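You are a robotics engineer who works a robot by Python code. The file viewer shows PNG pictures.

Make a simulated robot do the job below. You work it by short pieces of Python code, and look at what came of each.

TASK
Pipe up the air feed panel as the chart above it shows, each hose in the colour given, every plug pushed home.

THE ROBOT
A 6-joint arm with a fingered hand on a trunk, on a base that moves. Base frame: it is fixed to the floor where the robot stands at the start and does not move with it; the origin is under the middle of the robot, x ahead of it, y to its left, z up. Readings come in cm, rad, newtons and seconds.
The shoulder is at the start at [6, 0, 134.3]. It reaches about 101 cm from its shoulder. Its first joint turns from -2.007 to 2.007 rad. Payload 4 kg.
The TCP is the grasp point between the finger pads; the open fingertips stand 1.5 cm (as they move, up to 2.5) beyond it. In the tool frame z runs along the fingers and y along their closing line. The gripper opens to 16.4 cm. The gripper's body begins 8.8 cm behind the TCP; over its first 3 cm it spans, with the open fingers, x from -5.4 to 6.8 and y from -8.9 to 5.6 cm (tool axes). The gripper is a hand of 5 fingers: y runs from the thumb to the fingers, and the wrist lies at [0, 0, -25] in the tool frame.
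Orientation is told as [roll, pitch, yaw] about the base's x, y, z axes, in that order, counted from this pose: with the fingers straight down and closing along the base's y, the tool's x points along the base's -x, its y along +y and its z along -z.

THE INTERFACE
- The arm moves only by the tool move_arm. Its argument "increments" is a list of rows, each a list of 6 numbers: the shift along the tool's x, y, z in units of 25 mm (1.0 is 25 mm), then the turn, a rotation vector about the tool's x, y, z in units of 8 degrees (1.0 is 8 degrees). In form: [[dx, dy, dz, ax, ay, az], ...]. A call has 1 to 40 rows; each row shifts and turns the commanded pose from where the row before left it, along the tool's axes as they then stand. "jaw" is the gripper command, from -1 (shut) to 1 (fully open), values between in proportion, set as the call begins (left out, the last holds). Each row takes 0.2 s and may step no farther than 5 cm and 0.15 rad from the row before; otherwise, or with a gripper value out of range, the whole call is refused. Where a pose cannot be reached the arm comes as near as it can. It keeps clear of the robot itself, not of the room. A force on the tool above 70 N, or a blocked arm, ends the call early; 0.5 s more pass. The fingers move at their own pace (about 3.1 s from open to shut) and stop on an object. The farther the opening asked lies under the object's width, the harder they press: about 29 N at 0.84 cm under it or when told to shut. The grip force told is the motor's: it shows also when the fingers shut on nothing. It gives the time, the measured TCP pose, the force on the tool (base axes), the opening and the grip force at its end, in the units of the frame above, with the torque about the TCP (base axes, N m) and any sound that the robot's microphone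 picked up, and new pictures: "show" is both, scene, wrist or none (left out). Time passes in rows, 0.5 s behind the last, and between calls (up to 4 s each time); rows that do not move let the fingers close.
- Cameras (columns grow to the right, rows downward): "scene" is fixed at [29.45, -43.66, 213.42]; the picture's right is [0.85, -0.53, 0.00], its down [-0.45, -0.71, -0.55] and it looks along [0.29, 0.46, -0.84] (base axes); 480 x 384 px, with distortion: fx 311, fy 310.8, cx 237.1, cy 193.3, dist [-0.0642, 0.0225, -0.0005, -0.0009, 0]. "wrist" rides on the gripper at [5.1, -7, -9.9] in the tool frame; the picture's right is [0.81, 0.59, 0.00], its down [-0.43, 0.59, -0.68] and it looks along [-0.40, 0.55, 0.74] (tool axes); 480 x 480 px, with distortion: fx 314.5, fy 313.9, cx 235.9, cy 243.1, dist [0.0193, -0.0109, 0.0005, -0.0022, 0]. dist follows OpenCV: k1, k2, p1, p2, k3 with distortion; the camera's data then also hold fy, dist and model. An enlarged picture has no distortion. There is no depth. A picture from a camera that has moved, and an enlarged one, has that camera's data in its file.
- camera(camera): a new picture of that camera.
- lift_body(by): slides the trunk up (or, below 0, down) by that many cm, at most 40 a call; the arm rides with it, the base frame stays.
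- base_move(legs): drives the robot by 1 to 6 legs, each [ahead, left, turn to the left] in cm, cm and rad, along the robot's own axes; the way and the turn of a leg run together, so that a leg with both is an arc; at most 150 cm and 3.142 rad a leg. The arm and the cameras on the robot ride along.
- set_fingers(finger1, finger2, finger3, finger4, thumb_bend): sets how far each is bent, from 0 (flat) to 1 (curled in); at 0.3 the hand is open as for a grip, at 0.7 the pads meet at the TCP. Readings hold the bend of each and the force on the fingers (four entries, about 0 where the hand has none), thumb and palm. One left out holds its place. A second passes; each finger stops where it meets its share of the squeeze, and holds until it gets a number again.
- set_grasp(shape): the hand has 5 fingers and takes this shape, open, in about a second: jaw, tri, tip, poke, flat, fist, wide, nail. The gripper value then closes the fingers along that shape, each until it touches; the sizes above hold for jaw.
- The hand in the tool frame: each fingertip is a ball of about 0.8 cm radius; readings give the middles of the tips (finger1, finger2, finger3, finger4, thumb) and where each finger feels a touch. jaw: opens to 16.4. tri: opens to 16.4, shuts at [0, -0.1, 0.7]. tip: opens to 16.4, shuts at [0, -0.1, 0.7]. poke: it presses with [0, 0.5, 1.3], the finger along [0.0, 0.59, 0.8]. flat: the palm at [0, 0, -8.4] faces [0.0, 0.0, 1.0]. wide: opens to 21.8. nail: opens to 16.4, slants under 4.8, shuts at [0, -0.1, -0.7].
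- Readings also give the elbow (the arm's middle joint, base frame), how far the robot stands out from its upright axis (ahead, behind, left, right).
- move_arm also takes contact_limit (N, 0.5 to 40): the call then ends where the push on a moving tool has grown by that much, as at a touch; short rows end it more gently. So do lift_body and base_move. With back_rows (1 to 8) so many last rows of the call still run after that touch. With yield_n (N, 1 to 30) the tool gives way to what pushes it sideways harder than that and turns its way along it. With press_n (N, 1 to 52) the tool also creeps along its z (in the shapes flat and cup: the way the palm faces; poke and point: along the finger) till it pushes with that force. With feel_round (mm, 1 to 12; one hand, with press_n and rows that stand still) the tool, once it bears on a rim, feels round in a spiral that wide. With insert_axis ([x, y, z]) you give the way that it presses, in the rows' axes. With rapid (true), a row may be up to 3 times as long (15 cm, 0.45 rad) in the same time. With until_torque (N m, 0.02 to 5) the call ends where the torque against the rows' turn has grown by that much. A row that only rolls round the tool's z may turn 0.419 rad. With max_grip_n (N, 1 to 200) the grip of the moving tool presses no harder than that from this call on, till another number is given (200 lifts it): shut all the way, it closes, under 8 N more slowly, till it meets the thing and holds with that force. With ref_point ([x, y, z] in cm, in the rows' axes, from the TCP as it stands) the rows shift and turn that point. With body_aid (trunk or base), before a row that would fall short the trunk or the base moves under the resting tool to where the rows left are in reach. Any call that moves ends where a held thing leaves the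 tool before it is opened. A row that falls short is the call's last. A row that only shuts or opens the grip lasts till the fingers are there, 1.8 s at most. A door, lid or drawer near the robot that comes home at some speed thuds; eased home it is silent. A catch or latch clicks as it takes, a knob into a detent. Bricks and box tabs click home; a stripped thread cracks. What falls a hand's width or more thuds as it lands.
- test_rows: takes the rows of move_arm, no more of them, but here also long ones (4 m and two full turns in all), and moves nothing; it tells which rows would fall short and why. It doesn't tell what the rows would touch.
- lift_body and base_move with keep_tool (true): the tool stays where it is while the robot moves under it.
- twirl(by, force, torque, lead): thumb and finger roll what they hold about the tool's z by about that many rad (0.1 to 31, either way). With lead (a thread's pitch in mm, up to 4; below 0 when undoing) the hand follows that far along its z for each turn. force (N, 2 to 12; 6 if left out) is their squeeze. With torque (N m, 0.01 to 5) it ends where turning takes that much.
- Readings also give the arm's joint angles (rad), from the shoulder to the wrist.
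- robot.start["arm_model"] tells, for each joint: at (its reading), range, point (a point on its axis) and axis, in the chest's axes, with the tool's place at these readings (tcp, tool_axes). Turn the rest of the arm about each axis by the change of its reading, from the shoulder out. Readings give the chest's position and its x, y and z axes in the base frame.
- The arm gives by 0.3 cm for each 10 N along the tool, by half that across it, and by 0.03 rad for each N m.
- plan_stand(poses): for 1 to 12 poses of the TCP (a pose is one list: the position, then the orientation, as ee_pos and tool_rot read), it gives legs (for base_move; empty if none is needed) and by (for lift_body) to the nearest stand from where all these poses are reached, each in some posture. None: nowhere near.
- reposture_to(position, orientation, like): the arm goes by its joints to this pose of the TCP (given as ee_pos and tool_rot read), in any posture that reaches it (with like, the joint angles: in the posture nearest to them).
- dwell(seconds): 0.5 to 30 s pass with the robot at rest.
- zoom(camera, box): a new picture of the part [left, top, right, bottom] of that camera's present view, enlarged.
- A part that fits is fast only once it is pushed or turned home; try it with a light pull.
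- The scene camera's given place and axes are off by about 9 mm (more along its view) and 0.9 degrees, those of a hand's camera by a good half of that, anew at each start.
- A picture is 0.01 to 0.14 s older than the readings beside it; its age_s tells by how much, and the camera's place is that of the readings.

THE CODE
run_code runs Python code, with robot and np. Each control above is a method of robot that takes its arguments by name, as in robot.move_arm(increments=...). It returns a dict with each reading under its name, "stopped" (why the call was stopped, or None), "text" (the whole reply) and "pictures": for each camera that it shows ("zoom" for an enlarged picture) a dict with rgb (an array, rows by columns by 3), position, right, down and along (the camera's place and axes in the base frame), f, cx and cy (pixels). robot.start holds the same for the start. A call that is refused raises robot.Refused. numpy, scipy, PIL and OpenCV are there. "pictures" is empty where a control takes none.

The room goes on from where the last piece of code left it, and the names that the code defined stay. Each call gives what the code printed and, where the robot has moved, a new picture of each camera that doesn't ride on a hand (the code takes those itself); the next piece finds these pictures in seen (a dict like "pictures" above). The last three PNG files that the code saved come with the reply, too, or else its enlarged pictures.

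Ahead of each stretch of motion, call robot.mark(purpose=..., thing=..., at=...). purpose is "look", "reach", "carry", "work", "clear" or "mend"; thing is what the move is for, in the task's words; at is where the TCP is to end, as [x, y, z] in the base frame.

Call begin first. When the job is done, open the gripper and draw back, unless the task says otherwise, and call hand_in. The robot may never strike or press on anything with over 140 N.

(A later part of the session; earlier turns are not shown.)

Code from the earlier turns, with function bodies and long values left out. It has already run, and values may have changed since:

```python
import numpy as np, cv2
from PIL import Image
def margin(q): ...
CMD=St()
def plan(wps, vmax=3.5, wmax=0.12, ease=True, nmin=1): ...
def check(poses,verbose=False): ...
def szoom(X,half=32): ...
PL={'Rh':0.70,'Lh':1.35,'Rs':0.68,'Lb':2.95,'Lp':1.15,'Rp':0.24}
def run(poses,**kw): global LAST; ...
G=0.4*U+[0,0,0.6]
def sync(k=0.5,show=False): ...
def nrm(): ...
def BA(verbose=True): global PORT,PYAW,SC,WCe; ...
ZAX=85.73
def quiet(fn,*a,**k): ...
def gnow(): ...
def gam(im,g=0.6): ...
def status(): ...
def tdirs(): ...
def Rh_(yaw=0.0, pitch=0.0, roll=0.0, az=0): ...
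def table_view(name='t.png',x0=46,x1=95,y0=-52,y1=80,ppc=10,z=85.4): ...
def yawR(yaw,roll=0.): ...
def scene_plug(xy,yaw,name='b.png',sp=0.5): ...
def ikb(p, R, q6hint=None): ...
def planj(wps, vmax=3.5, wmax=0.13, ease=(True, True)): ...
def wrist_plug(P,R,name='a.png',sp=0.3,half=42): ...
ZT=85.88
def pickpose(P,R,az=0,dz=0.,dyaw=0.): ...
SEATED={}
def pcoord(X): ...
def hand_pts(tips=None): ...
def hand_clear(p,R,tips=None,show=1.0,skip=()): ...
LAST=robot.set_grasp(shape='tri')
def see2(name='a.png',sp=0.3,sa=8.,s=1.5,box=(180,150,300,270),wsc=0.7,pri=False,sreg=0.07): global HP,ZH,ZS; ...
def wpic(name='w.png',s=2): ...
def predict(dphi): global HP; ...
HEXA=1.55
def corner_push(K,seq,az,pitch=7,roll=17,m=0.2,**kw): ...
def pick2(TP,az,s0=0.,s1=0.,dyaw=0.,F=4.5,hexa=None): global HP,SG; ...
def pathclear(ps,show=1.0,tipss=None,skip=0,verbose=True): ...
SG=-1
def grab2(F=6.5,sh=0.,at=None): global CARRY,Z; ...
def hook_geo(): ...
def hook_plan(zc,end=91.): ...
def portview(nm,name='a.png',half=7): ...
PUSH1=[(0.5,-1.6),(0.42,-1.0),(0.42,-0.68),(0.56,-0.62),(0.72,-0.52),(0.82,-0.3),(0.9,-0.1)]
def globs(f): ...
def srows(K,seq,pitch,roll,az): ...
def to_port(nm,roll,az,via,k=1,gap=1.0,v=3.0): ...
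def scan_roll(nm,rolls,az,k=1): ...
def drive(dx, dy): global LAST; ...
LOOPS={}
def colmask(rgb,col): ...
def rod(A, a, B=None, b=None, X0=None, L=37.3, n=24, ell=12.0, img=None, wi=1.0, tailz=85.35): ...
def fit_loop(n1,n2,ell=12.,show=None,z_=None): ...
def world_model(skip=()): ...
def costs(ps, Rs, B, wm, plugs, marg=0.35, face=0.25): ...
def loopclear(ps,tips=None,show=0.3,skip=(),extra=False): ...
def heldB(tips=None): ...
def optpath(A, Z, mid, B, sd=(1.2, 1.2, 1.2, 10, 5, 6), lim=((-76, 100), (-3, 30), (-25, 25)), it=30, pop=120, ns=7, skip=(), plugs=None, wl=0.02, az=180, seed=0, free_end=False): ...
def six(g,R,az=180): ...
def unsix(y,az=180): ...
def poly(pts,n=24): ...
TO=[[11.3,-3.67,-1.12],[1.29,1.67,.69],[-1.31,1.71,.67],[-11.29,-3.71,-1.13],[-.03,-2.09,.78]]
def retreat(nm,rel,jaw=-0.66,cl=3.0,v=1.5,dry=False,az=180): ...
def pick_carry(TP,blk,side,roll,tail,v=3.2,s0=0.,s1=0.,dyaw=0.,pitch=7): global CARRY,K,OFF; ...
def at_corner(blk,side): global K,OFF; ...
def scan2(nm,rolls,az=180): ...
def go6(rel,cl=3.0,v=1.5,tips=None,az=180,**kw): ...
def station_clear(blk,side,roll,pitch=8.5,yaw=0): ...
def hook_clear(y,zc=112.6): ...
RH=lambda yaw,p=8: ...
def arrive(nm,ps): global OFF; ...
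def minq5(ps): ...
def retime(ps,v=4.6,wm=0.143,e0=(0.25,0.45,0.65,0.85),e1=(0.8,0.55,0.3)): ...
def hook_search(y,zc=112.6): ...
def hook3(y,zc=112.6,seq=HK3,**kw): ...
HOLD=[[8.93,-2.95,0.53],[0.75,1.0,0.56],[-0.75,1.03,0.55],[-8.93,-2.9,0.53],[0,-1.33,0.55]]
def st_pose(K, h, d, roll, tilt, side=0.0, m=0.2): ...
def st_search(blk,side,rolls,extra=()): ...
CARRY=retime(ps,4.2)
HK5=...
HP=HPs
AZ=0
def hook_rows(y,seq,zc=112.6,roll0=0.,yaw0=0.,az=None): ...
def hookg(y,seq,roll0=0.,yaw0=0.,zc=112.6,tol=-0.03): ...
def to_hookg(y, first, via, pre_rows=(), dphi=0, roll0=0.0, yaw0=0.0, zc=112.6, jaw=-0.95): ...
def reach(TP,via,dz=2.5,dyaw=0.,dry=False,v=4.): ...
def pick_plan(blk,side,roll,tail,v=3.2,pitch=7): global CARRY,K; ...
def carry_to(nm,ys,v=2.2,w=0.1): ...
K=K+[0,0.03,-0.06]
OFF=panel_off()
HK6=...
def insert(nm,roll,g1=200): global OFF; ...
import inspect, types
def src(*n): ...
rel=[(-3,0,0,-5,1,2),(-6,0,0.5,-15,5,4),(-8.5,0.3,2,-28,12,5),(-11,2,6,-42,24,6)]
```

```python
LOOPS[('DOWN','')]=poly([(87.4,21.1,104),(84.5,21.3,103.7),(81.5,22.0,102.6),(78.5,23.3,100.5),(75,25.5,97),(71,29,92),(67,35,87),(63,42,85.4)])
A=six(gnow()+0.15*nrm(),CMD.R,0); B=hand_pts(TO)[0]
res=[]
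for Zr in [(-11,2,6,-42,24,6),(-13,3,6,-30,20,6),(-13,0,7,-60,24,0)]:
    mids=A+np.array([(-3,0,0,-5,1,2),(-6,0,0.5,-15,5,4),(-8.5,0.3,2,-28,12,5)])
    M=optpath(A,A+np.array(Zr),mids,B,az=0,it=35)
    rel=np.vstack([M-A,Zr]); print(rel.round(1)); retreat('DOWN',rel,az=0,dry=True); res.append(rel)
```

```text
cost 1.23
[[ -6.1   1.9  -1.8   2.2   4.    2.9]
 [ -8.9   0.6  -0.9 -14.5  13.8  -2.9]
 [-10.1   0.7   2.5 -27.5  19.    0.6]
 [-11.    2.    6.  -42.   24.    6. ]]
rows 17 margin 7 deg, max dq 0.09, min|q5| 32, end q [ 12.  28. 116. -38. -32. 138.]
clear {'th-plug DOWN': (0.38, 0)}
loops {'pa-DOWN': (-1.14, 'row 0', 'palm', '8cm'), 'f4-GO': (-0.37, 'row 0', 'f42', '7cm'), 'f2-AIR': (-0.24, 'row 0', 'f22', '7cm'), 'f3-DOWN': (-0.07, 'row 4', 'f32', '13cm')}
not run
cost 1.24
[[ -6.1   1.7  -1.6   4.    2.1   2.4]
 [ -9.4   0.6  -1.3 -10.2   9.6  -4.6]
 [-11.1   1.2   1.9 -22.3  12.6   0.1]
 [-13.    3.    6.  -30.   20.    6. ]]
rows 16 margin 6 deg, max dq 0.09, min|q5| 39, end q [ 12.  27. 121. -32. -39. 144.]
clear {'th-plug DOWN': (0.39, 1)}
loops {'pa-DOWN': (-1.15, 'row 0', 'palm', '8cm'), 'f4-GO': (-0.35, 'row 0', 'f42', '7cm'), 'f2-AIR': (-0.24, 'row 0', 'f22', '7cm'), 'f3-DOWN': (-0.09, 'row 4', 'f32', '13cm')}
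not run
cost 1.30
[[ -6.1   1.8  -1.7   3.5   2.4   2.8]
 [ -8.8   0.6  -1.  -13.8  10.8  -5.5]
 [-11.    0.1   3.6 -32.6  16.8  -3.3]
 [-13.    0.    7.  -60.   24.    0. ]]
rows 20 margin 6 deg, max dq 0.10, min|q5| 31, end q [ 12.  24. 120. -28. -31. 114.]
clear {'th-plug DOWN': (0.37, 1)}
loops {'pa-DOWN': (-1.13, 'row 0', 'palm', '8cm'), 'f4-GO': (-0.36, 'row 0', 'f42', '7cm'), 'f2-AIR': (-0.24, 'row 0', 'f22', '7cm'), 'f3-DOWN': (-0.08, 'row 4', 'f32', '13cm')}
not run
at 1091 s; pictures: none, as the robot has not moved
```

```python
rel=[(-3,0.7,-0.7,1,1,1),(-6.1,1.5,-1.4,2,2.5,2.4),(-9.4,0.7,-1.0,-10,9.6,-3),(-11.1,1.2,1.9,-22,13,0),(-12.5,3,6.5,-36,22,6)]
retreat('DOWN',rel,az=0)
portview('DOWN','a.png',half=14); wpic('b.png'); table_view('t.png')
```

```text
rows 16 margin 7 deg, max dq 0.09, min|q5| 35, end q [ 11.  26. 120. -34. -35. 140.]
clear {'th-plug DOWN': (0.33, 1)}
loops {'pa-DOWN': (-1.08, 'row 0', 'palm', '8cm'), 'f2-AIR': (-0.4, 'row 0', 'f22', '7cm'), 'f4-GO': (-0.33, 'row 0', 'f42', '7cm'), 'f3-DOWN': (0.0, 'row 7', 'f30', '8cm')}
t 1092.0 tcp [ 88.48  21.07 104.04] F [0.8 0.6 0.1] ff [0.0, 0.0, 0.0, 0.0, 0.1] w 3.09  
t 1100.0 tcp [ 76.03  23.92 110.86] F [ 0.5 -0.5  0.8] ff [0.0, 0.0, 0.1, 0.0, 0.1] w 2.73
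at 1100 s; pictures: scene, a.png, b.png, t.png
```

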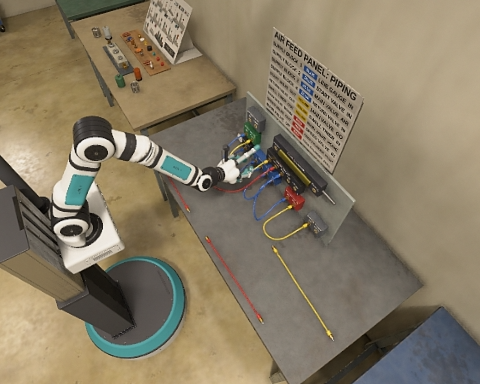

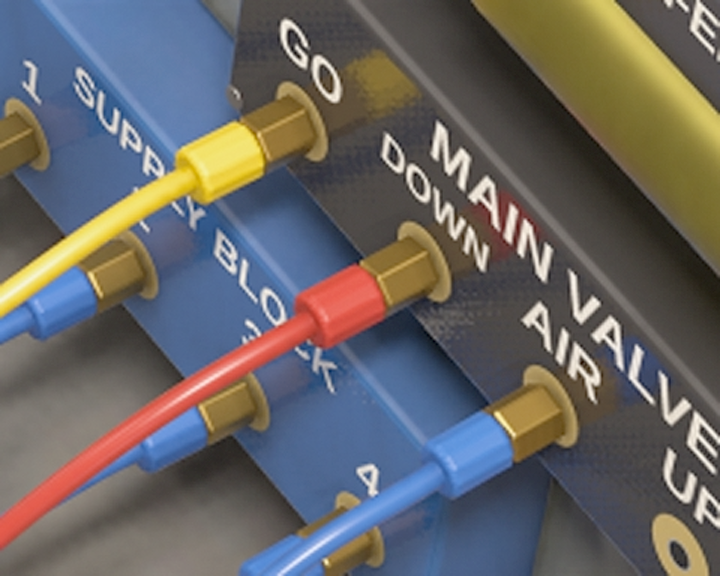

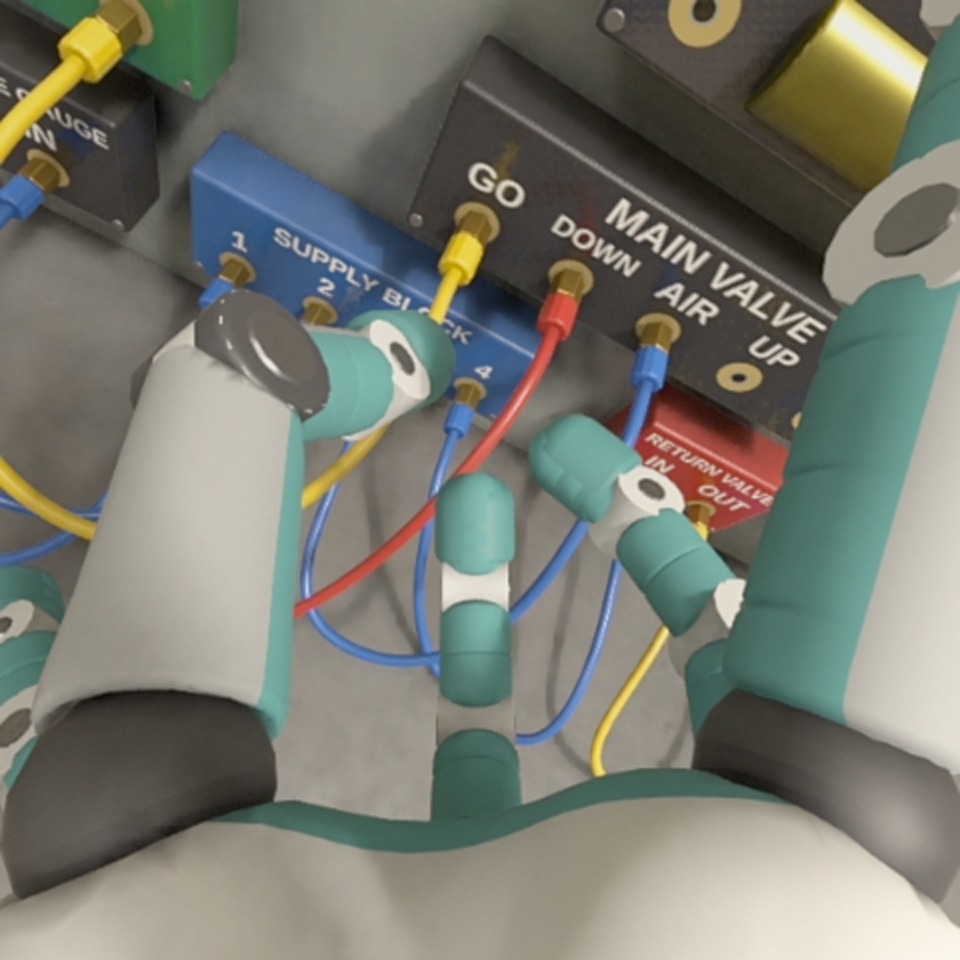

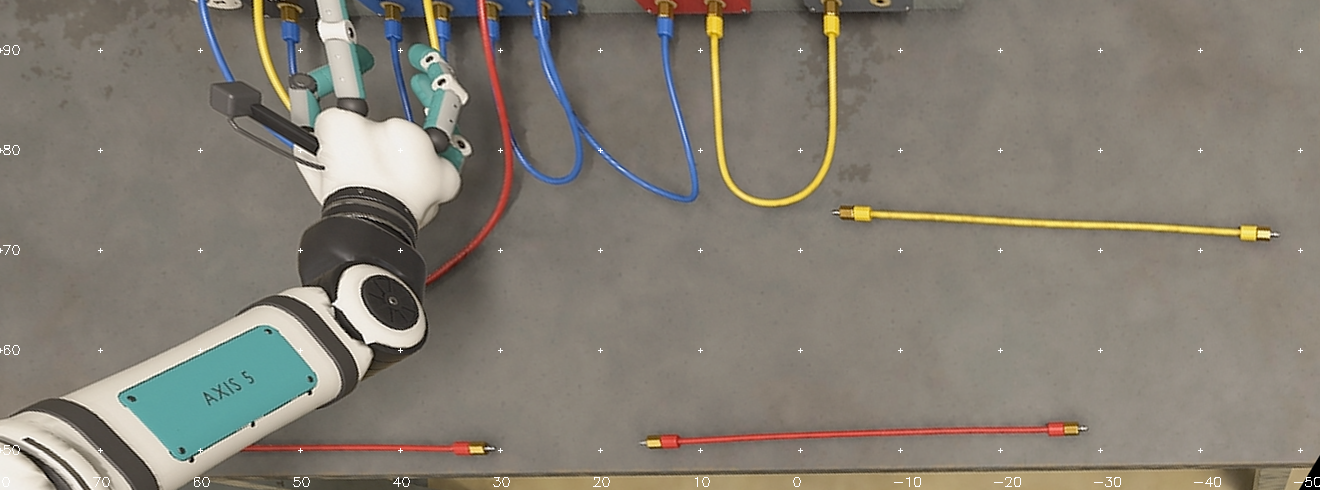

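```python
TP=(np.array([62.,43.,ZAX]),yawR(120))
g,R=pickpose(*TP,0,12.,0.)
ps,m,_,_=planj([(np.array([70.,29,113.]),0.25),(np.array([65.,37,108.]),0.65),(g,R)],4.,0.14); ps=retime(ps,4.,0.14); m=check(ps); c=pathclear(ps,2,(TO,)); lc=loopclear(ps,TO,1.5)
print(g)
z_=szoom(np.array([62,43,86.]),14); Image.fromarray(gam(z_['rgb'],.7)).save('a.png')
```

```text
rows 22 margin 21 end q [-13.  35.  98.  -0.  47. -17.] table 13.8 11.9 face 9.6 20.8
rows 24 margin 21 deg, max dq 0.21, min|q5| 2, end q [-13.  35.  98.  -0.  47. -17.]
clear {}
loops {}
[62.775 41.658 97.88 ]
at 1100 s; pictures: a.png
```

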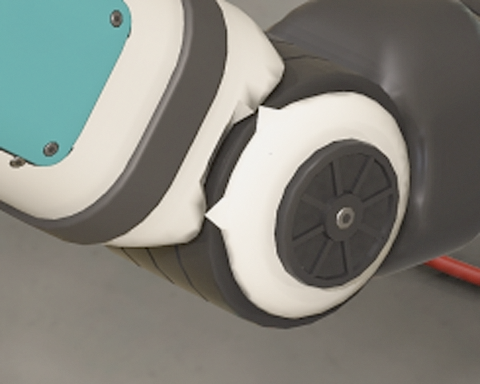

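```python
best=None
for v in (4.0,4.2,4.4,3.8,3.6):
  for wm_ in (0.14,0.135,0.13):
    ps0,m,_,_=quiet(planj,[(np.array([70.,29,113.]),0.25),(np.array([65.,37,108.]),0.65),(g,R)],v,wm_); p_=retime(ps0,v,wm_,e1=(0.8,0.5)); s_=min(minq5(p_),0.07)-0.001*len(p_)
    if best is None or s_>best[0]: best=(s_,p_)
ps=best[1]; m=check(ps); c=pathclear(ps,2,(TO,)); lc=loopclear(ps,TO,1.5)
robot.mark(purpose='reach',thing='red hose plug',at=[62.8,41.7,85.9])
quiet(run,ps,jaw=-0.66); status(); sync(0.6)
wpic('b.png'); table_view('t.png')
```

```text
rows 23 margin 21 deg, max dq 0.21, min|q5| 2, end q [-13.  35.  98.  -0.  47. -17.]
clear {}
loops {}
t 1105.0 tcp [62.95 41.76 98.5 ] F [-0.3  0.3  0.9] ff [0.0, 0.0, 0.1, 0.0, 0.0] w 2.73
at 1105 s; pictures: scene, b.png, t.png
```

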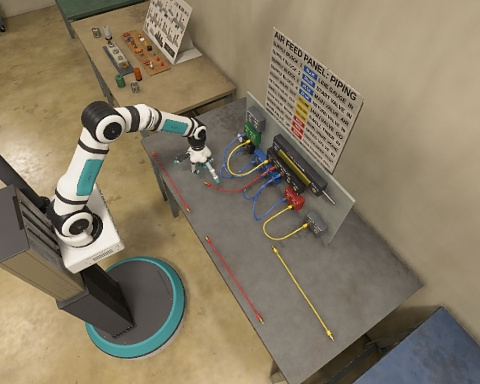

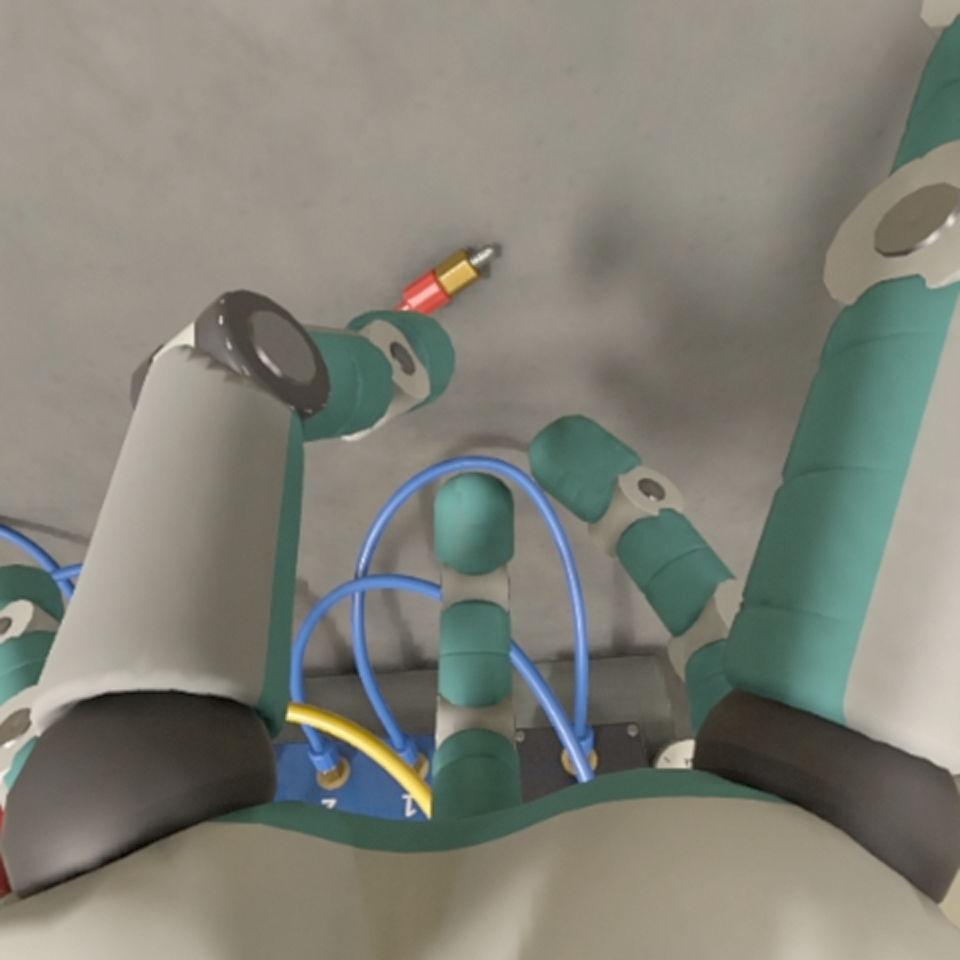

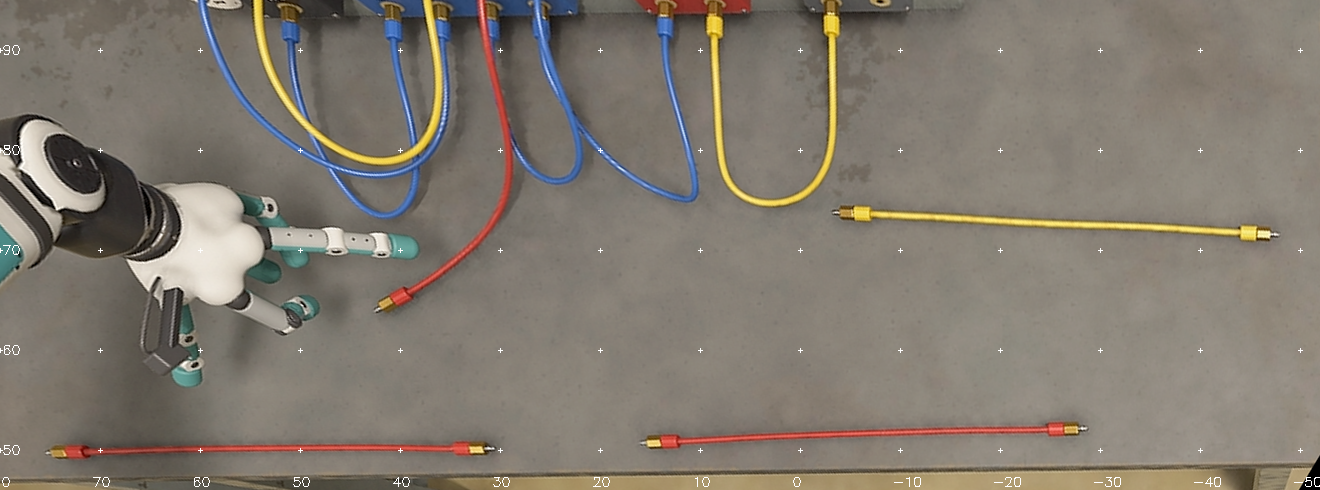

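```python
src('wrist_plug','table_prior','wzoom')
TP=scene_plug((64.3,42),115); TP2=wrist_plug(*TP); print(TP2[1][:,0],ZAX,ZT)
```

```text
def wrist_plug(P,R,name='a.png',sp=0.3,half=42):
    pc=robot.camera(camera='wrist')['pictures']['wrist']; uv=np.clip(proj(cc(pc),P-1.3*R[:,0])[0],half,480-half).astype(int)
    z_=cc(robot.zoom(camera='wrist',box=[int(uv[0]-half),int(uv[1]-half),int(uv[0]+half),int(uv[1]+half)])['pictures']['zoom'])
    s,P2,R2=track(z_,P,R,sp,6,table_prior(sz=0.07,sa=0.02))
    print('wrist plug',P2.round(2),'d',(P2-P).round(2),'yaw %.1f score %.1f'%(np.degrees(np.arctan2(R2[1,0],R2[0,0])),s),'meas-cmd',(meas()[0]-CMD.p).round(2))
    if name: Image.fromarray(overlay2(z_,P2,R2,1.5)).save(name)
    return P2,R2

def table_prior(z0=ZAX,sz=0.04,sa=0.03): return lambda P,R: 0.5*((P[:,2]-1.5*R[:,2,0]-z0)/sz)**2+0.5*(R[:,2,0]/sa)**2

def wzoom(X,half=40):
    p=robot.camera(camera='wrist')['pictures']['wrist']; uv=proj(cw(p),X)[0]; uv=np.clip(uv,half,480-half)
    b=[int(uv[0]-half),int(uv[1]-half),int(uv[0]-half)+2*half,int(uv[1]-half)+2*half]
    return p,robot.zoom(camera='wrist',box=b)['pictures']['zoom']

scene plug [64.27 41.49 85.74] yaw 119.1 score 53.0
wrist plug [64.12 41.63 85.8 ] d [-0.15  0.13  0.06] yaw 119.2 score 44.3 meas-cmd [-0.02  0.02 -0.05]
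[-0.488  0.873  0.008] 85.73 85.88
at 1105 s; pictures: b.png, a.png
```

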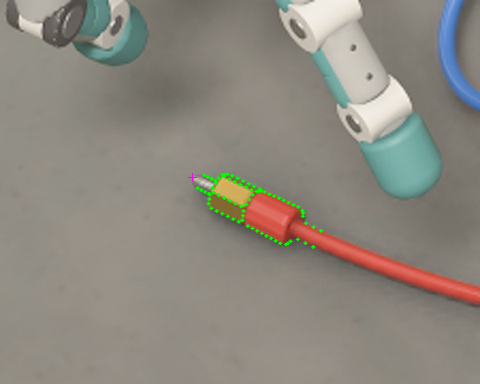

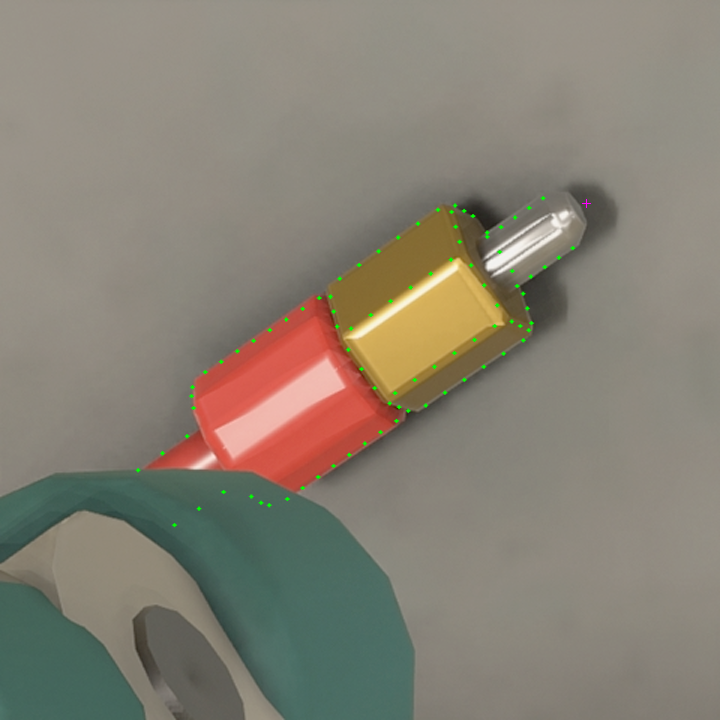

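```python
TP=TP2; LOOPS.pop(('DOWN',''))
g,R=pickpose(*TP,0,2.5,0.); ps=plan([(g,R)],3.,0.1,True); check(ps); pathclear(ps,2,(TO,)); loopclear(ps,TO,1.5)
robot.mark(purpose='reach',thing='red hose plug',at=list(map(float,pickpose(*TP,0,0,0.)[0])))
quiet(run,ps); status(); sync(0.6); TP=wrist_plug(*TP)
print(HEXA)
```

```text
rows 6 margin 35 deg, max dq 0.05, min|q5| 39, end q [-11.  48.  93.  -0.  39. -18.]
clear {}
loops {}
t 1106.6 tcp [65.06 40.37 89.  ] F [-0.8  0.6 -0.3] ff [0.0, 0.0, 0.0, 0.0, 0.0] w 2.73  
wrist plug [64.08 41.6  85.75] d [-0.04 -0.02 -0.05] yaw 120.3 score 43.8 meas-cmd [-0.03 -0.05  0.06]
1.55
at 1107 s; pictures: scene, a.png
```

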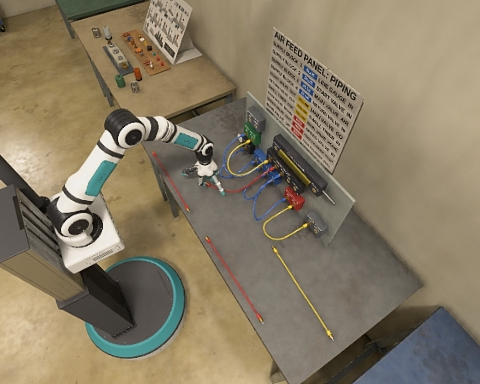

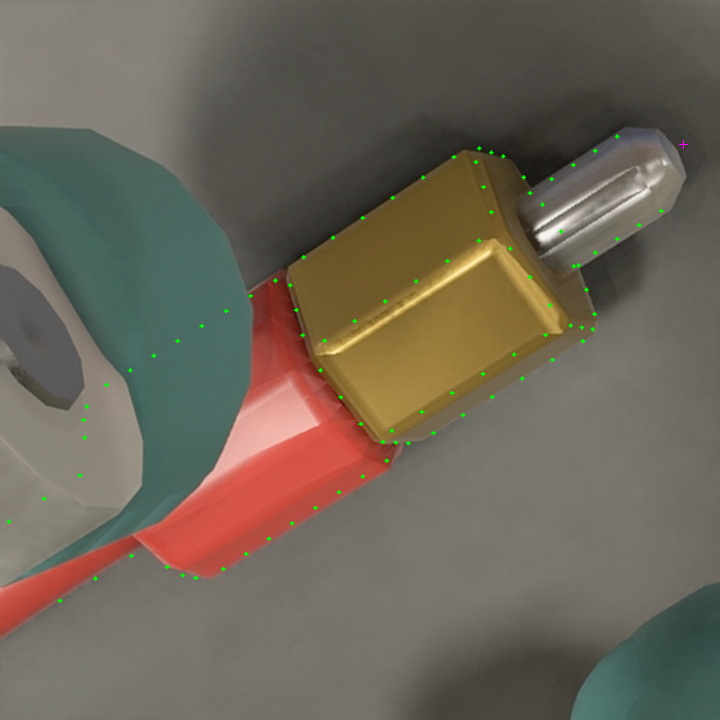

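```python
pick2(TP,0)
ok=pick_plan('SPEED','R',12,[((67,35,102),0.68),((74,34.5,113),0.86),((82,35.2,119),0.97)],3.2); print(ok,K,CARRY[-1][0])
for p,R in CARRY[::2]:
    g_=p+R@G; print(g_.round(1),(R[:,0]).round(2),'dist %.1f'%np.linalg.norm(g_-np.array([87.4,21.1,104])))
```

```text
touch at 85.88 [0.0, 1.1, 0.0, 0.0, 1.2, 0.0] [-0.5, -0.4, 3.7]     f2 [1.27 1.73 0.6 ]>[ 0.03 -0.21  1.03] | f3 [-1.29  1.82  0.6 ]>None | th [ 0.   -2.21  0.74]>[ 0.2  -0.11  0.84]
rows 27 margin 13 end q [ -7.  33. 102.  10. -38.  95.] table 1.0 24.7 face 3.9 1.1
rows 26 margin 13 deg, max dq 0.11, min|q5| 3, end q [ -7.  33. 102.  10. -38.  95.]
clear {}
loops {}
True [ 90.162  35.754 119.559] [ 87.064  35.55  120.728]
[64.9 40.3 86.7] [-0.5   0.87 -0.  ] dist 34.3
[65.  40.1 89.1] [-0.38  0.93 -0.01] dist 33.0
[65.3 39.6 90.4] [-0.17  0.99  0.01] dist 31.9
[65.6 39.1 91.8] [0.04 0.99 0.09] dist 30.8
[65.8 38.6 93.2] [0.23 0.95 0.22] dist 29.8
[66.  38.3 94.4] [0.36 0.85 0.38] dist 29.1
[66.3 37.1 97. ] [0.44 0.71 0.55] dist 27.4
[ 66.9  35.2 101.4] [0.46 0.52 0.72] dist 25.0
[ 69.2  34.7 106.9] [0.41 0.33 0.85] dist 22.8
[ 73.   34.5 111.9] [0.34 0.16 0.93] dist 21.2
[ 77.5  34.7 116.2] [ 0.24 -0.02  0.97] dist 20.8
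[ 82.8  35.3 119.3] [ 0.16 -0.15  0.98] dist 21.4
[ 86.8  35.7 120.5] [ 0.13 -0.2   0.97] dist 22.0
at 1108 s; pictures: scene
```

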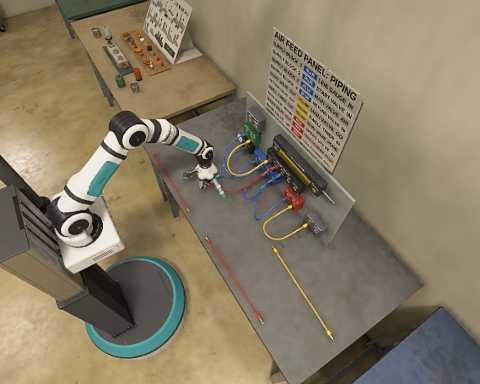

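```python
r_=grab2(); print(r_)
```

```text
t 1108.8 tcp [65.03 40.36 86.5 ] F [-0.1  0.2  2. ] ff [0.0, 3.9, 2.2, 0.0, 4.6] w 1.51  
    f2 [0.69 1.12 0.57]>[ 0.08 -0.46  0.38] | f3 [-0.85  1.08  0.6 ]>[ 0.13 -0.48  0.03] | th [-0.08 -1.3   0.61]>[0.12 0.52 0.01]
t 1114.5 tcp [ 87.06  35.55 120.73] F [ 0.5 -0.4 -0.8] ff [0.1, 2.2, 2.9, 0.0, 5.2] w 1.43  
    f2 [0.82 1.08 0.6 ]>[-0.06 -0.54 -0.04] | f3 [-0.81  0.98  0.44]>[ 0.08 -0.48  0.07] | th [-0.03 -1.46  0.71]>[ 0.12  0.66 -0.14]
True
at 1114 s; pictures: scene, 2245_zoom.png, 2247_zoom.png
```

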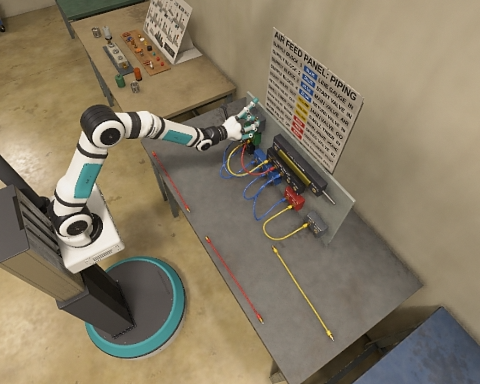

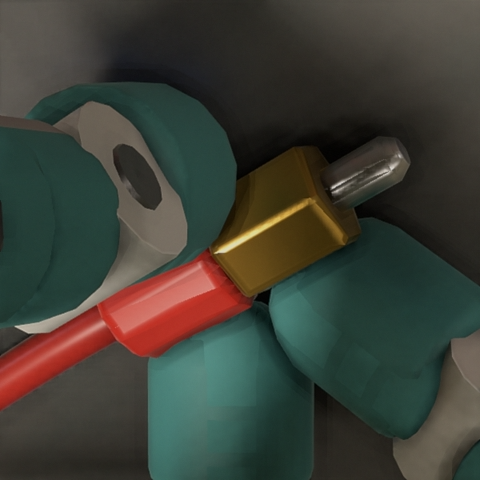

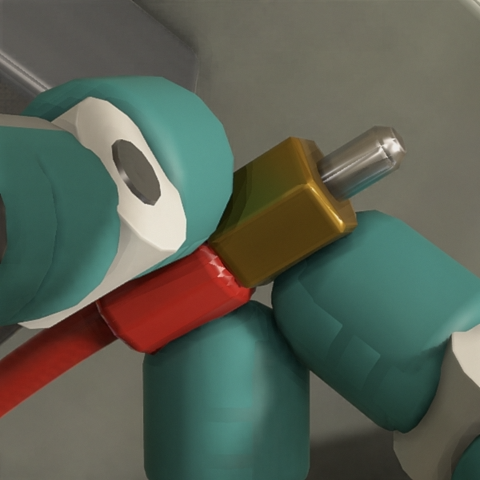

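```python
at_corner('SPEED','R'); print(OFF,K)
```

```text
SPEED_IN [-0.23  0.07  0.19] 100% | PUSH [-0.35  0.32  0.2 ] 96% => off [-0.15  0.09  0.07] sd [0.06 0.04 0.06]
scores [68.6, 68.5] sreg [-0.02  0.04] P [ 1.47 -0.28  0.99] a [0.999 0.005 0.043] phi 2.5 e 0.31 hexahead 1.50 | f2(n-0.36 d1.42 F2.2) f3(n-0.45 d1.35 F2.9) th(n-0.22 d1.19 F5.2)
[-0.153  0.088  0.07 ] [ 90.06   35.688 119.57 ]
at 1114 s; pictures: a.png, b.png
```

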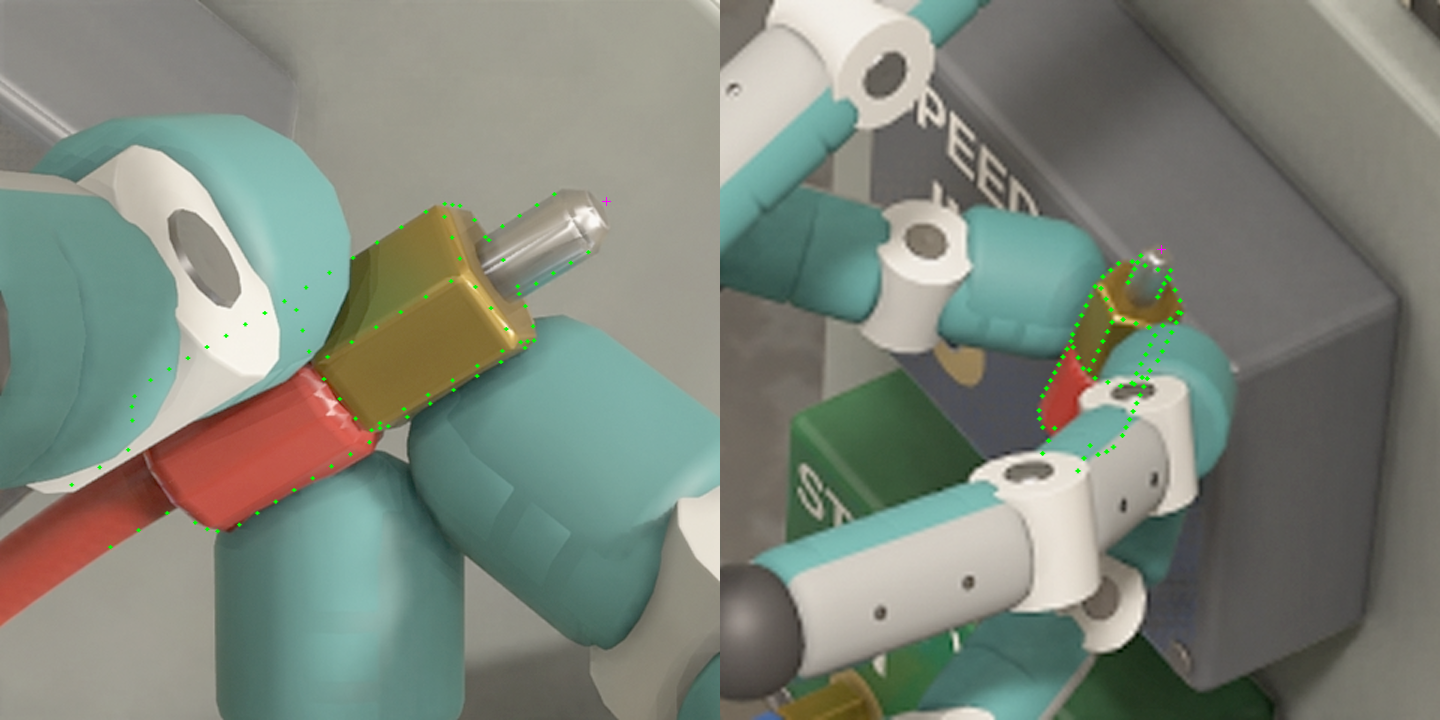

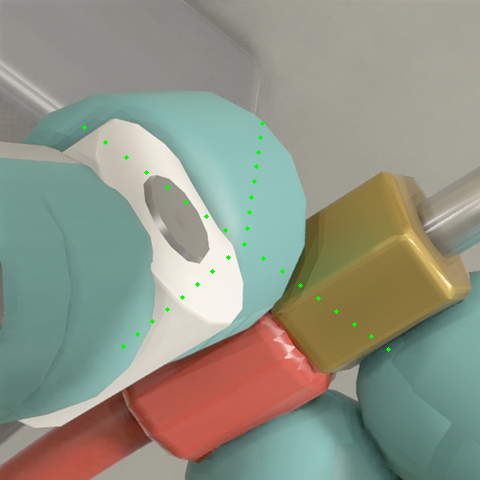

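```python
K=K+np.array([0,0,-0.08])
robot.mark(purpose='work',thing='red hose plug: turn it in the fingers on the block corner',at=list(map(float,K)))
ps=srows(K,PUSH1+[(.93,.08),(.95,.22)],9,12,0); pathclear(ps,0.5,(HOLD,))
corner_push(K,PUSH1+[(.93,.08),(.95,.22)],0,9,12); predict(35); im=see2()
```

```text
clear {'th-SPEED': (0.14, 2), 'f3-SPEED': (0.22, 7), 'f4-SPEED': (0.23, 8)}
t 1116.8 tcp [ 89.81  35.49 120.47] F [0.5 0.6 1. ] ff [0.1, 1.5, 1.7, 0.0, 2.7] w 1.36  
    f2 [0.86 0.91 0.52]>[-0.08 -0.46  0.23] | f3 [-0.75  0.92  0.48]>[ 0.15 -0.55 -0.37] | th [-0.03 -1.15  0.53]>[ 0.    0.47 -0.16]
scores [66.4, 66.3] sreg [-0.09  0.11] P [ 1.23 -0.27  1.14] a [0.8   0.009 0.6  ] phi 36.8 e -0.23 hexahead 1.34 | f2(n-0.28 d1.22 F1.5) f3(n0.66 d1.38 F1.7) th(n0.27 d0.90 F2.7)
at 1117 s; pictures: scene, a.png
```

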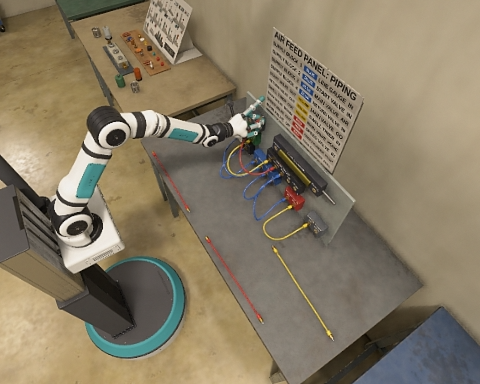

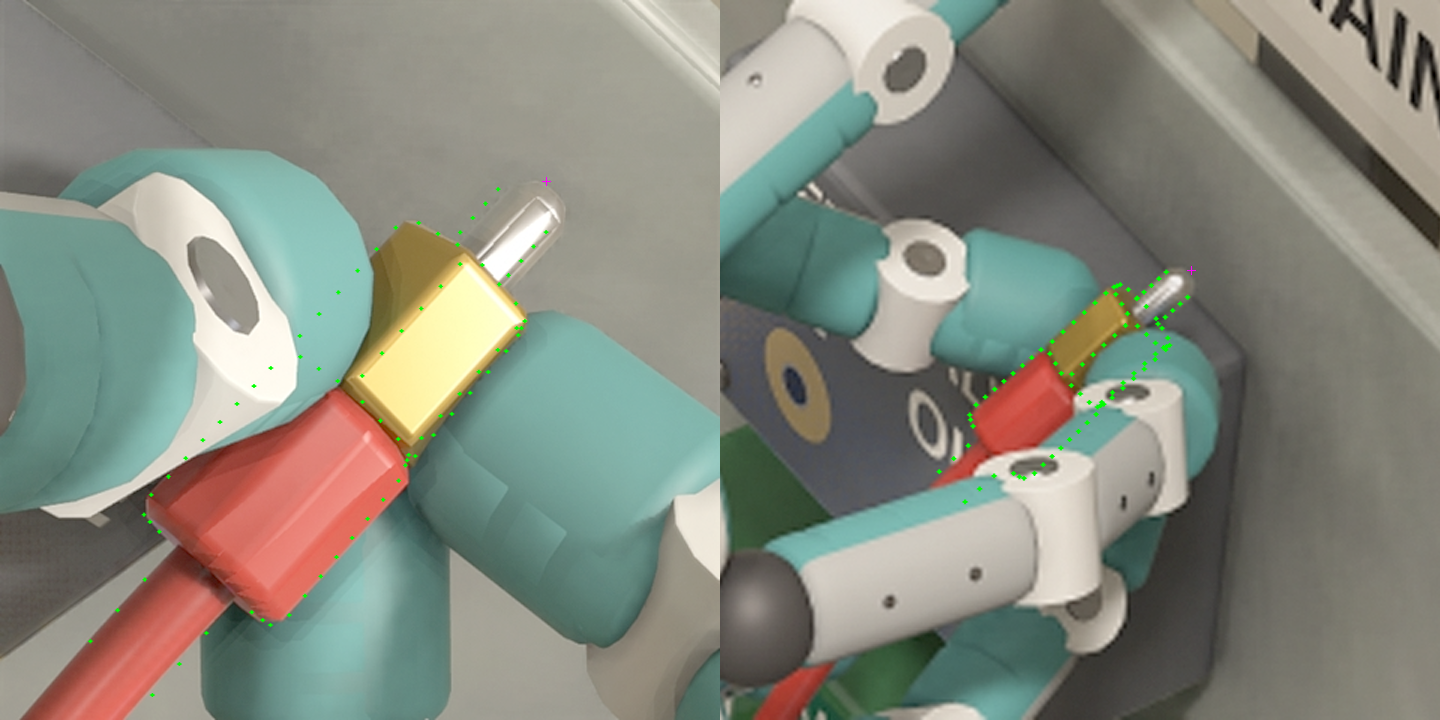

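```python
_=hook_plan(112.6)
def pinrows(y,seq,roll0=0.,zc=112.6):
    P,Rp=HP; pe=P+(PL['Lp']-0.245)*Rp[:,0]
    for (p,R),s in zip(hook_rows(y,seq,zc,roll0),seq):
        w=pcoord(p-OFF+R@pe)[0]; print(s,'pin centre in %.2f top %.2f'%(w[0],w[2]+0.245-zc),hand_clear(p-OFF,R,HOLD,0.4))
pinrows(36.5,HK5[:4],-6); pinrows(36.5,HK6[:3],-6)
print(PL)
```

```text
hexahead 1.35 phi 37 pin centre in by -0.03 [[110.22, -1.0], [110.52, -1.0], [110.74, -1.25], [111.0, -1.46], [111.28, -1.55], [111.59, -1.55], [111.91, -1.55], [112.24, -1.55]]
(-2.48, -0.82, 1.2, -3, 4) pin centre in 0.17 top -0.47 {'f1-SPEED': 0.14}
(-2.34, -0.7, 0.6, -5, 8) pin centre in 0.24 top -0.35 {'f1-SPEED': 0.31}
(-2.08, -0.66, 0.6, -5, 7) pin centre in 0.28 top -0.08 {'f1-SPEED': 0.25, 'f2-SPEED': 0.39}
(-1.85, -0.88, 1, -4.5, 5) pin centre in 0.09 top 0.16 {'f1-SPEED': 0.35}
(-2.15, -0.8, 1, -4, 5) pin centre in 0.17 top -0.14 {'f1-SPEED': 0.23}
(-1.92, -0.77, 1, -4, 5) pin centre in 0.20 top 0.09 {'f1-SPEED': 0.2, 'f2-SPEED': 0.4}
(-1.68, -1.05, 1, -3.5, 4) pin centre in -0.07 top 0.34 {}
{'Rh': 0.68, 'Lh': 1.35, 'Rs': 0.675, 'Lb': 2.97, 'Lp': 1.0, 'Rp': 0.245}
at 1117 s; pictures: none, as the robot has not moved
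```

```python
for pit in (9,10,11):
    ps=srows(K,[(.98,.33),(1.0,.44)],pit,12,0); print(pit,end=' '); pathclear(ps,0.5,(None,))
```

```text
9 clear {'f4-SPEED': (0.06, 1), 'f3-SPEED': (0.13, 0), 'th-SPEED': (0.22, 0)}
10 clear {'f3-SPEED': (0.13, 0), 'f4-SPEED': (0.18, 1), 'th-SPEED': (0.21, 0)}
11 clear {'f3-SPEED': (0.13, 0), 'th-SPEED': (0.2, 0), 'f4-SPEED': (0.3, 1)}
at 1117 s; pictures: none, as the robot has not moved
```

```python
ps=srows(K,[(.98,.33)],9.5,12,0)+srows(K,[(1.0,.44)],10,12,0); quiet(run,ps); status(); tdirs(); predict(8); im=see2(); _=hook_plan(112.6); pinrows(36.5,HK5[:4],-6); pinrows(36.5,HK6[:3],-6)
```

```text
t 1118.1 tcp [ 90.05  35.48 120.48] F [ 0.2 -0.8 -0.3] ff [0.0, 1.3, 1.5, 0.0, 1.7] w 1.32  
    f2 [0.73 0.99 0.48]>[-0.2  -0.21  0.12] | f3 [-0.69  1.09  0.44]>[ 0.27 -0.53 -0.14] | th [-0.03 -1.15  0.53]>[-0.04  0.44 -0.04]
scores [68.4, 68.4] sreg [-0.04  0.13] P [ 1.3  -0.32  1.08] a [ 0.805 -0.023  0.593] phi 36.4 e -0.30 hexahead 1.41 | f2(n-0.15 d1.30 F1.3) f3(n0.66 d1.52 F1.5) th(n0.35 d0.92 F1.7)
hexahead 1.39 phi 36 pin centre in by -0.09 [[110.14, -1.0], [110.44, -1.0], [110.67, -1.26], [110.94, -1.47], [111.23, -1.59], [111.55, -1.59], [111.89, -1.59], [112.24, -1.59]]
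(-2.48, -0.82, 1.2, -3, 4) pin centre in 0.10 top -0.40 {'f1-SPEED': 0.14}
(-2.34, -0.7, 0.6, -5, 8) pin centre in 0.17 top -0.28 {'f1-SPEED': 0.31}
(-2.08, -0.66, 0.6, -5, 7) pin centre in 0.22 top -0.01 {'f1-SPEED': 0.25, 'f2-SPEED': 0.39}
(-1.85, -0.88, 1, -4.5, 5) pin centre in 0.02 top 0.23 {'f1-SPEED': 0.35}
(-2.15, -0.8, 1, -4, 5) pin centre in 0.11 top -0.07 {'f1-SPEED': 0.23}
(-1.92, -0.77, 1, -4, 5) pin centre in 0.14 top 0.16 {'f1-SPEED': 0.2, 'f2-SPEED': 0.4}
(-1.68, -1.05, 1, -3.5, 4) pin centre in -0.14 top 0.41 {}
at 1118 s; pictures: scene, a.png
```

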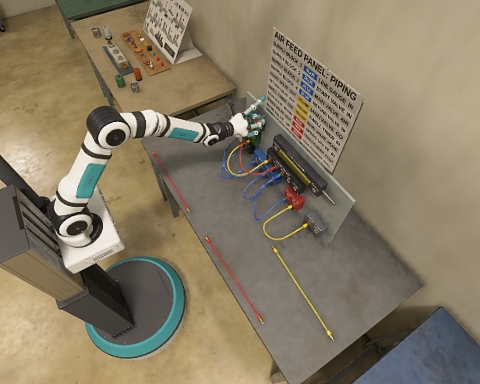

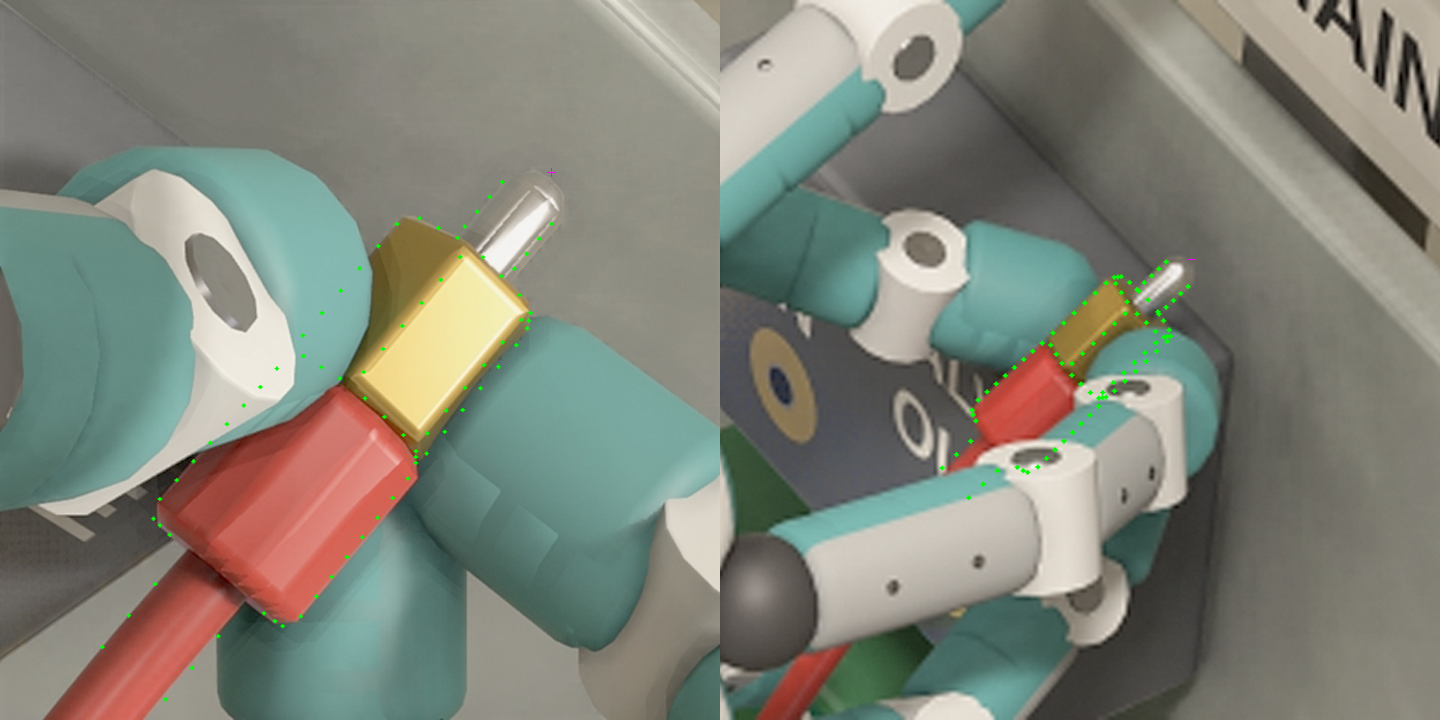

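```python
def krel(seq,pit,roll,az):
    P,a=HP[0],HP[1][:,0]; nn=np.cross(a,[0,1.,0]); nn/=np.linalg.norm(nn); nn*=SG
    for (p,R),s in zip(srows(K,seq,pit,roll,az),seq):
        k=R.T@(K-p)-P; print(s,'along %.2f n %.2f y %.2f'%(k@a,k@nn,k[1]),hand_clear(p-OFF,R,None,0.4))
print(G,LAST['text'])
krel([(1.0,.44),(1.15,.15),(1.35,.15),(1.35,.3),(1.33,.42),(1.3,.54)],10,12,0)
```

```text
[ 0.   -0.2   0.62] clock: 1118.1
ee_pos: [90.09, 35.57, 120.5]
tool_rot: [-0.863, 1.306, 2.272]
wrist_force: [0.2, -0.8, -0.3]
torque: [0.02, 0.0, -0.01]
grip_width: 1.32
gripper_force: 4.1
shape: tri
bend: [0.18, 0.69, 0.69, 0.23, 0.67]
finger forces: [0.0, 1.3, 1.5, 0.0, 1.7, 0.0]
fingertips: [[9.76, -3.17, 0.04], [0.73, 0.99, 0.48], [-0.69, 1.09, 0.44], [-9.39, -3.05, 0.23], [-0.03, -1.15, 0.53]]
touch: [-, [0.53, 0.78, 0.6], [-0.42, 0.56, 0.3], -, [-0.07, -0.71, 0.49]]
joint angles: [-0.105, 0.613, 0.0, 1.672, 0.182, -0.552, 1.637]
elbow: [32.16, 31.42, 148.55]
joints allow a turn about the tool's z of: [1.396, -4.538]
trunk travel left (down, up): [-74.6, 24.4]
robot x, y, heading: [2.67, 29.55, 0.004]
stands out: [90.1, 34.2, 30.8, 30.8]
chest position: [3.03, 29.17, 121.88]
chest axes: [[1.0, 0.002, -0.002], [-0.002, 1.0, -0.0011], [0.002, 0.0011, 1.0]]
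(1.0, 0.44) along -2.40 n 0.64 y 0.32 {'th-SPEED': 0.21, 'f3-SPEED': 0.31}
(1.15, 0.15) along -2.35 n 0.96 y 0.32 {'f3-SPEED': 0.35}
(1.35, 0.15) along -2.51 n 1.08 y 0.32 {}
(1.35, 0.3) along -2.60 n 0.96 y 0.32 {}
(1.33, 0.42) along -2.65 n 0.85 y 0.32 {}
(1.3, 0.54) along -2.70 n 0.74 y 0.32 {'f4-SPEED': 0.36, 'f3-SPEED': 0.39}
at 1118 s; pictures: none, as the robot has not moved
```

```python
def hook_auto(y,p0,roll0=0.,yaw0=0.,n=6,pin=0.6,zc=112.6,show=True,tips=None,end=91.):
    # rows (z,d,pitch,0,0) for hook_rows that keep the pin under the edge while the plug swings into line
    hx,cu,cf,ph=hook_geo(); L=hx+0.755; seq=[]
    for s in np.linspace(0,1,n+1):
        f=ph+s*(np.radians(end)-ph); pit=0.5+(p0-0.5)*(1-s)**1.3; R=Rh_(pitch=pit,roll=roll0,yaw=yaw0,az=AZ); v=R@np.array([SG*(cu*(1-s)+L*np.cos(f)),0,cf+L*np.sin(f)]); fe=f+np.radians(pit)
        d=pin-v@nrm()
        if fe>np.radians(62): d=min(d,-((R@np.array([SG*cu*(1-s),0,cf]))@nrm()+hx*np.sin(fe)-0.68*np.cos(fe)+0.25))
        seq.append((round(-0.25-v[2]-0.15*s,2),round(d,2),round(pit,1),0,0))
    z,d,p,_,_=seq[0]; seq=[(round(z-0.22,2),round(d-0.2,2),p,0,0)]+seq
    ps=hook_rows(y,seq,zc,roll0,yaw0)
    if show:
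        for (p_,R),s in zip(ps,seq): print(s,hand_clear(p_-OFF,R,tips,0.5))
    loopclear(ps,tips); print('margin %.0f'%np.degrees(min(margin(ikb(*ps[i])[0]) for i in (0,-1)))); return seq
for p0,r0 in ((10,0),(14,0),(14,4)):
    print(p0,r0); hook_auto(44.4,p0,r0)
```

```text
10 0
(np.float64(-2.2), np.float64(-0.83), np.float64(10.0), 0, 0) {}
(np.float64(-1.98), np.float64(-0.63), np.float64(10.0), 0, 0) {'f2-SPEED': 0.42}
(np.float64(-1.76), np.float64(-0.79), np.float64(8.0), 0, 0) {'f2-SPEED': 0.45}
(np.float64(-1.51), np.float64(-0.93), np.float64(6.1), 0, 0) {'f2-SPEED': 0.44}
(np.float64(-1.25), np.float64(-1.04), np.float64(4.4), 0, 0) {'f2-SPEED': 0.41}
(np.float64(-0.96), np.float64(-1.12), np.float64(2.8), 0, 0) {'f2-SPEED': 0.42}
(np.float64(-0.66), np.float64(-1.19), np.float64(1.4), 0, 0) {'f2-SPEED': 0.49}
(np.float64(-0.35), np.float64(-1.3), np.float64(0.5), 0, 0) {}
loops {}
margin 27
14 0
(np.float64(-2.11), np.float64(-0.95), np.float64(14.0), 0, 0) {}
(np.float64(-1.89), np.float64(-0.75), np.float64(14.0), 0, 0) {'f2-SPEED': 0.39}
(np.float64(-1.68), np.float64(-0.87), np.float64(11.2), 0, 0) {'f2-SPEED': 0.42}
(np.float64(-1.45), np.float64(-0.97), np.float64(8.5), 0, 0) {'f2-SPEED': 0.41}
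(np.float64(-1.2), np.float64(-1.06), np.float64(6.0), 0, 0) {'f2-SPEED': 0.39}
(np.float64(-0.94), np.float64(-1.13), np.float64(3.7), 0, 0) {'f2-SPEED': 0.42}
(np.float64(-0.65), np.float64(-1.2), np.float64(1.8), 0, 0) {'f2-SPEED': 0.5}
(np.float64(-0.35), np.float64(-1.3), np.float64(0.5), 0, 0) {}
loops {}
margin 27
14 4
(np.float64(-2.1), np.float64(-0.95), np.float64(14.0), 0, 0) {'f1-SPEED': 0.47}
(np.float64(-1.88), np.float64(-0.75), np.float64(14.0), 0, 0) {'f2-SPEED': 0.47}
(np.float64(-1.67), np.float64(-0.87), np.float64(11.2), 0, 0) {'f2-SPEED': 0.49}
(np.float64(-1.44), np.float64(-0.97), np.float64(8.5), 0, 0) {'f2-SPEED': 0.46}
(np.float64(-1.2), np.float64(-1.06), np.float64(6.0), 0, 0) {'f2-SPEED': 0.44}
(np.float64(-0.93), np.float64(-1.13), np.float64(3.7), 0, 0) {'f2-SPEED': 0.44}
(np.float64(-0.65), np.float64(-1.2), np.float64(1.8), 0, 0) {'f2-SPEED': 0.5}
(np.float64(-0.35), np.float64(-1.3), np.float64(0.5), 0, 0) {}
loops {}
margin 27
at 1118 s; pictures: none, as the robot has not moved
```

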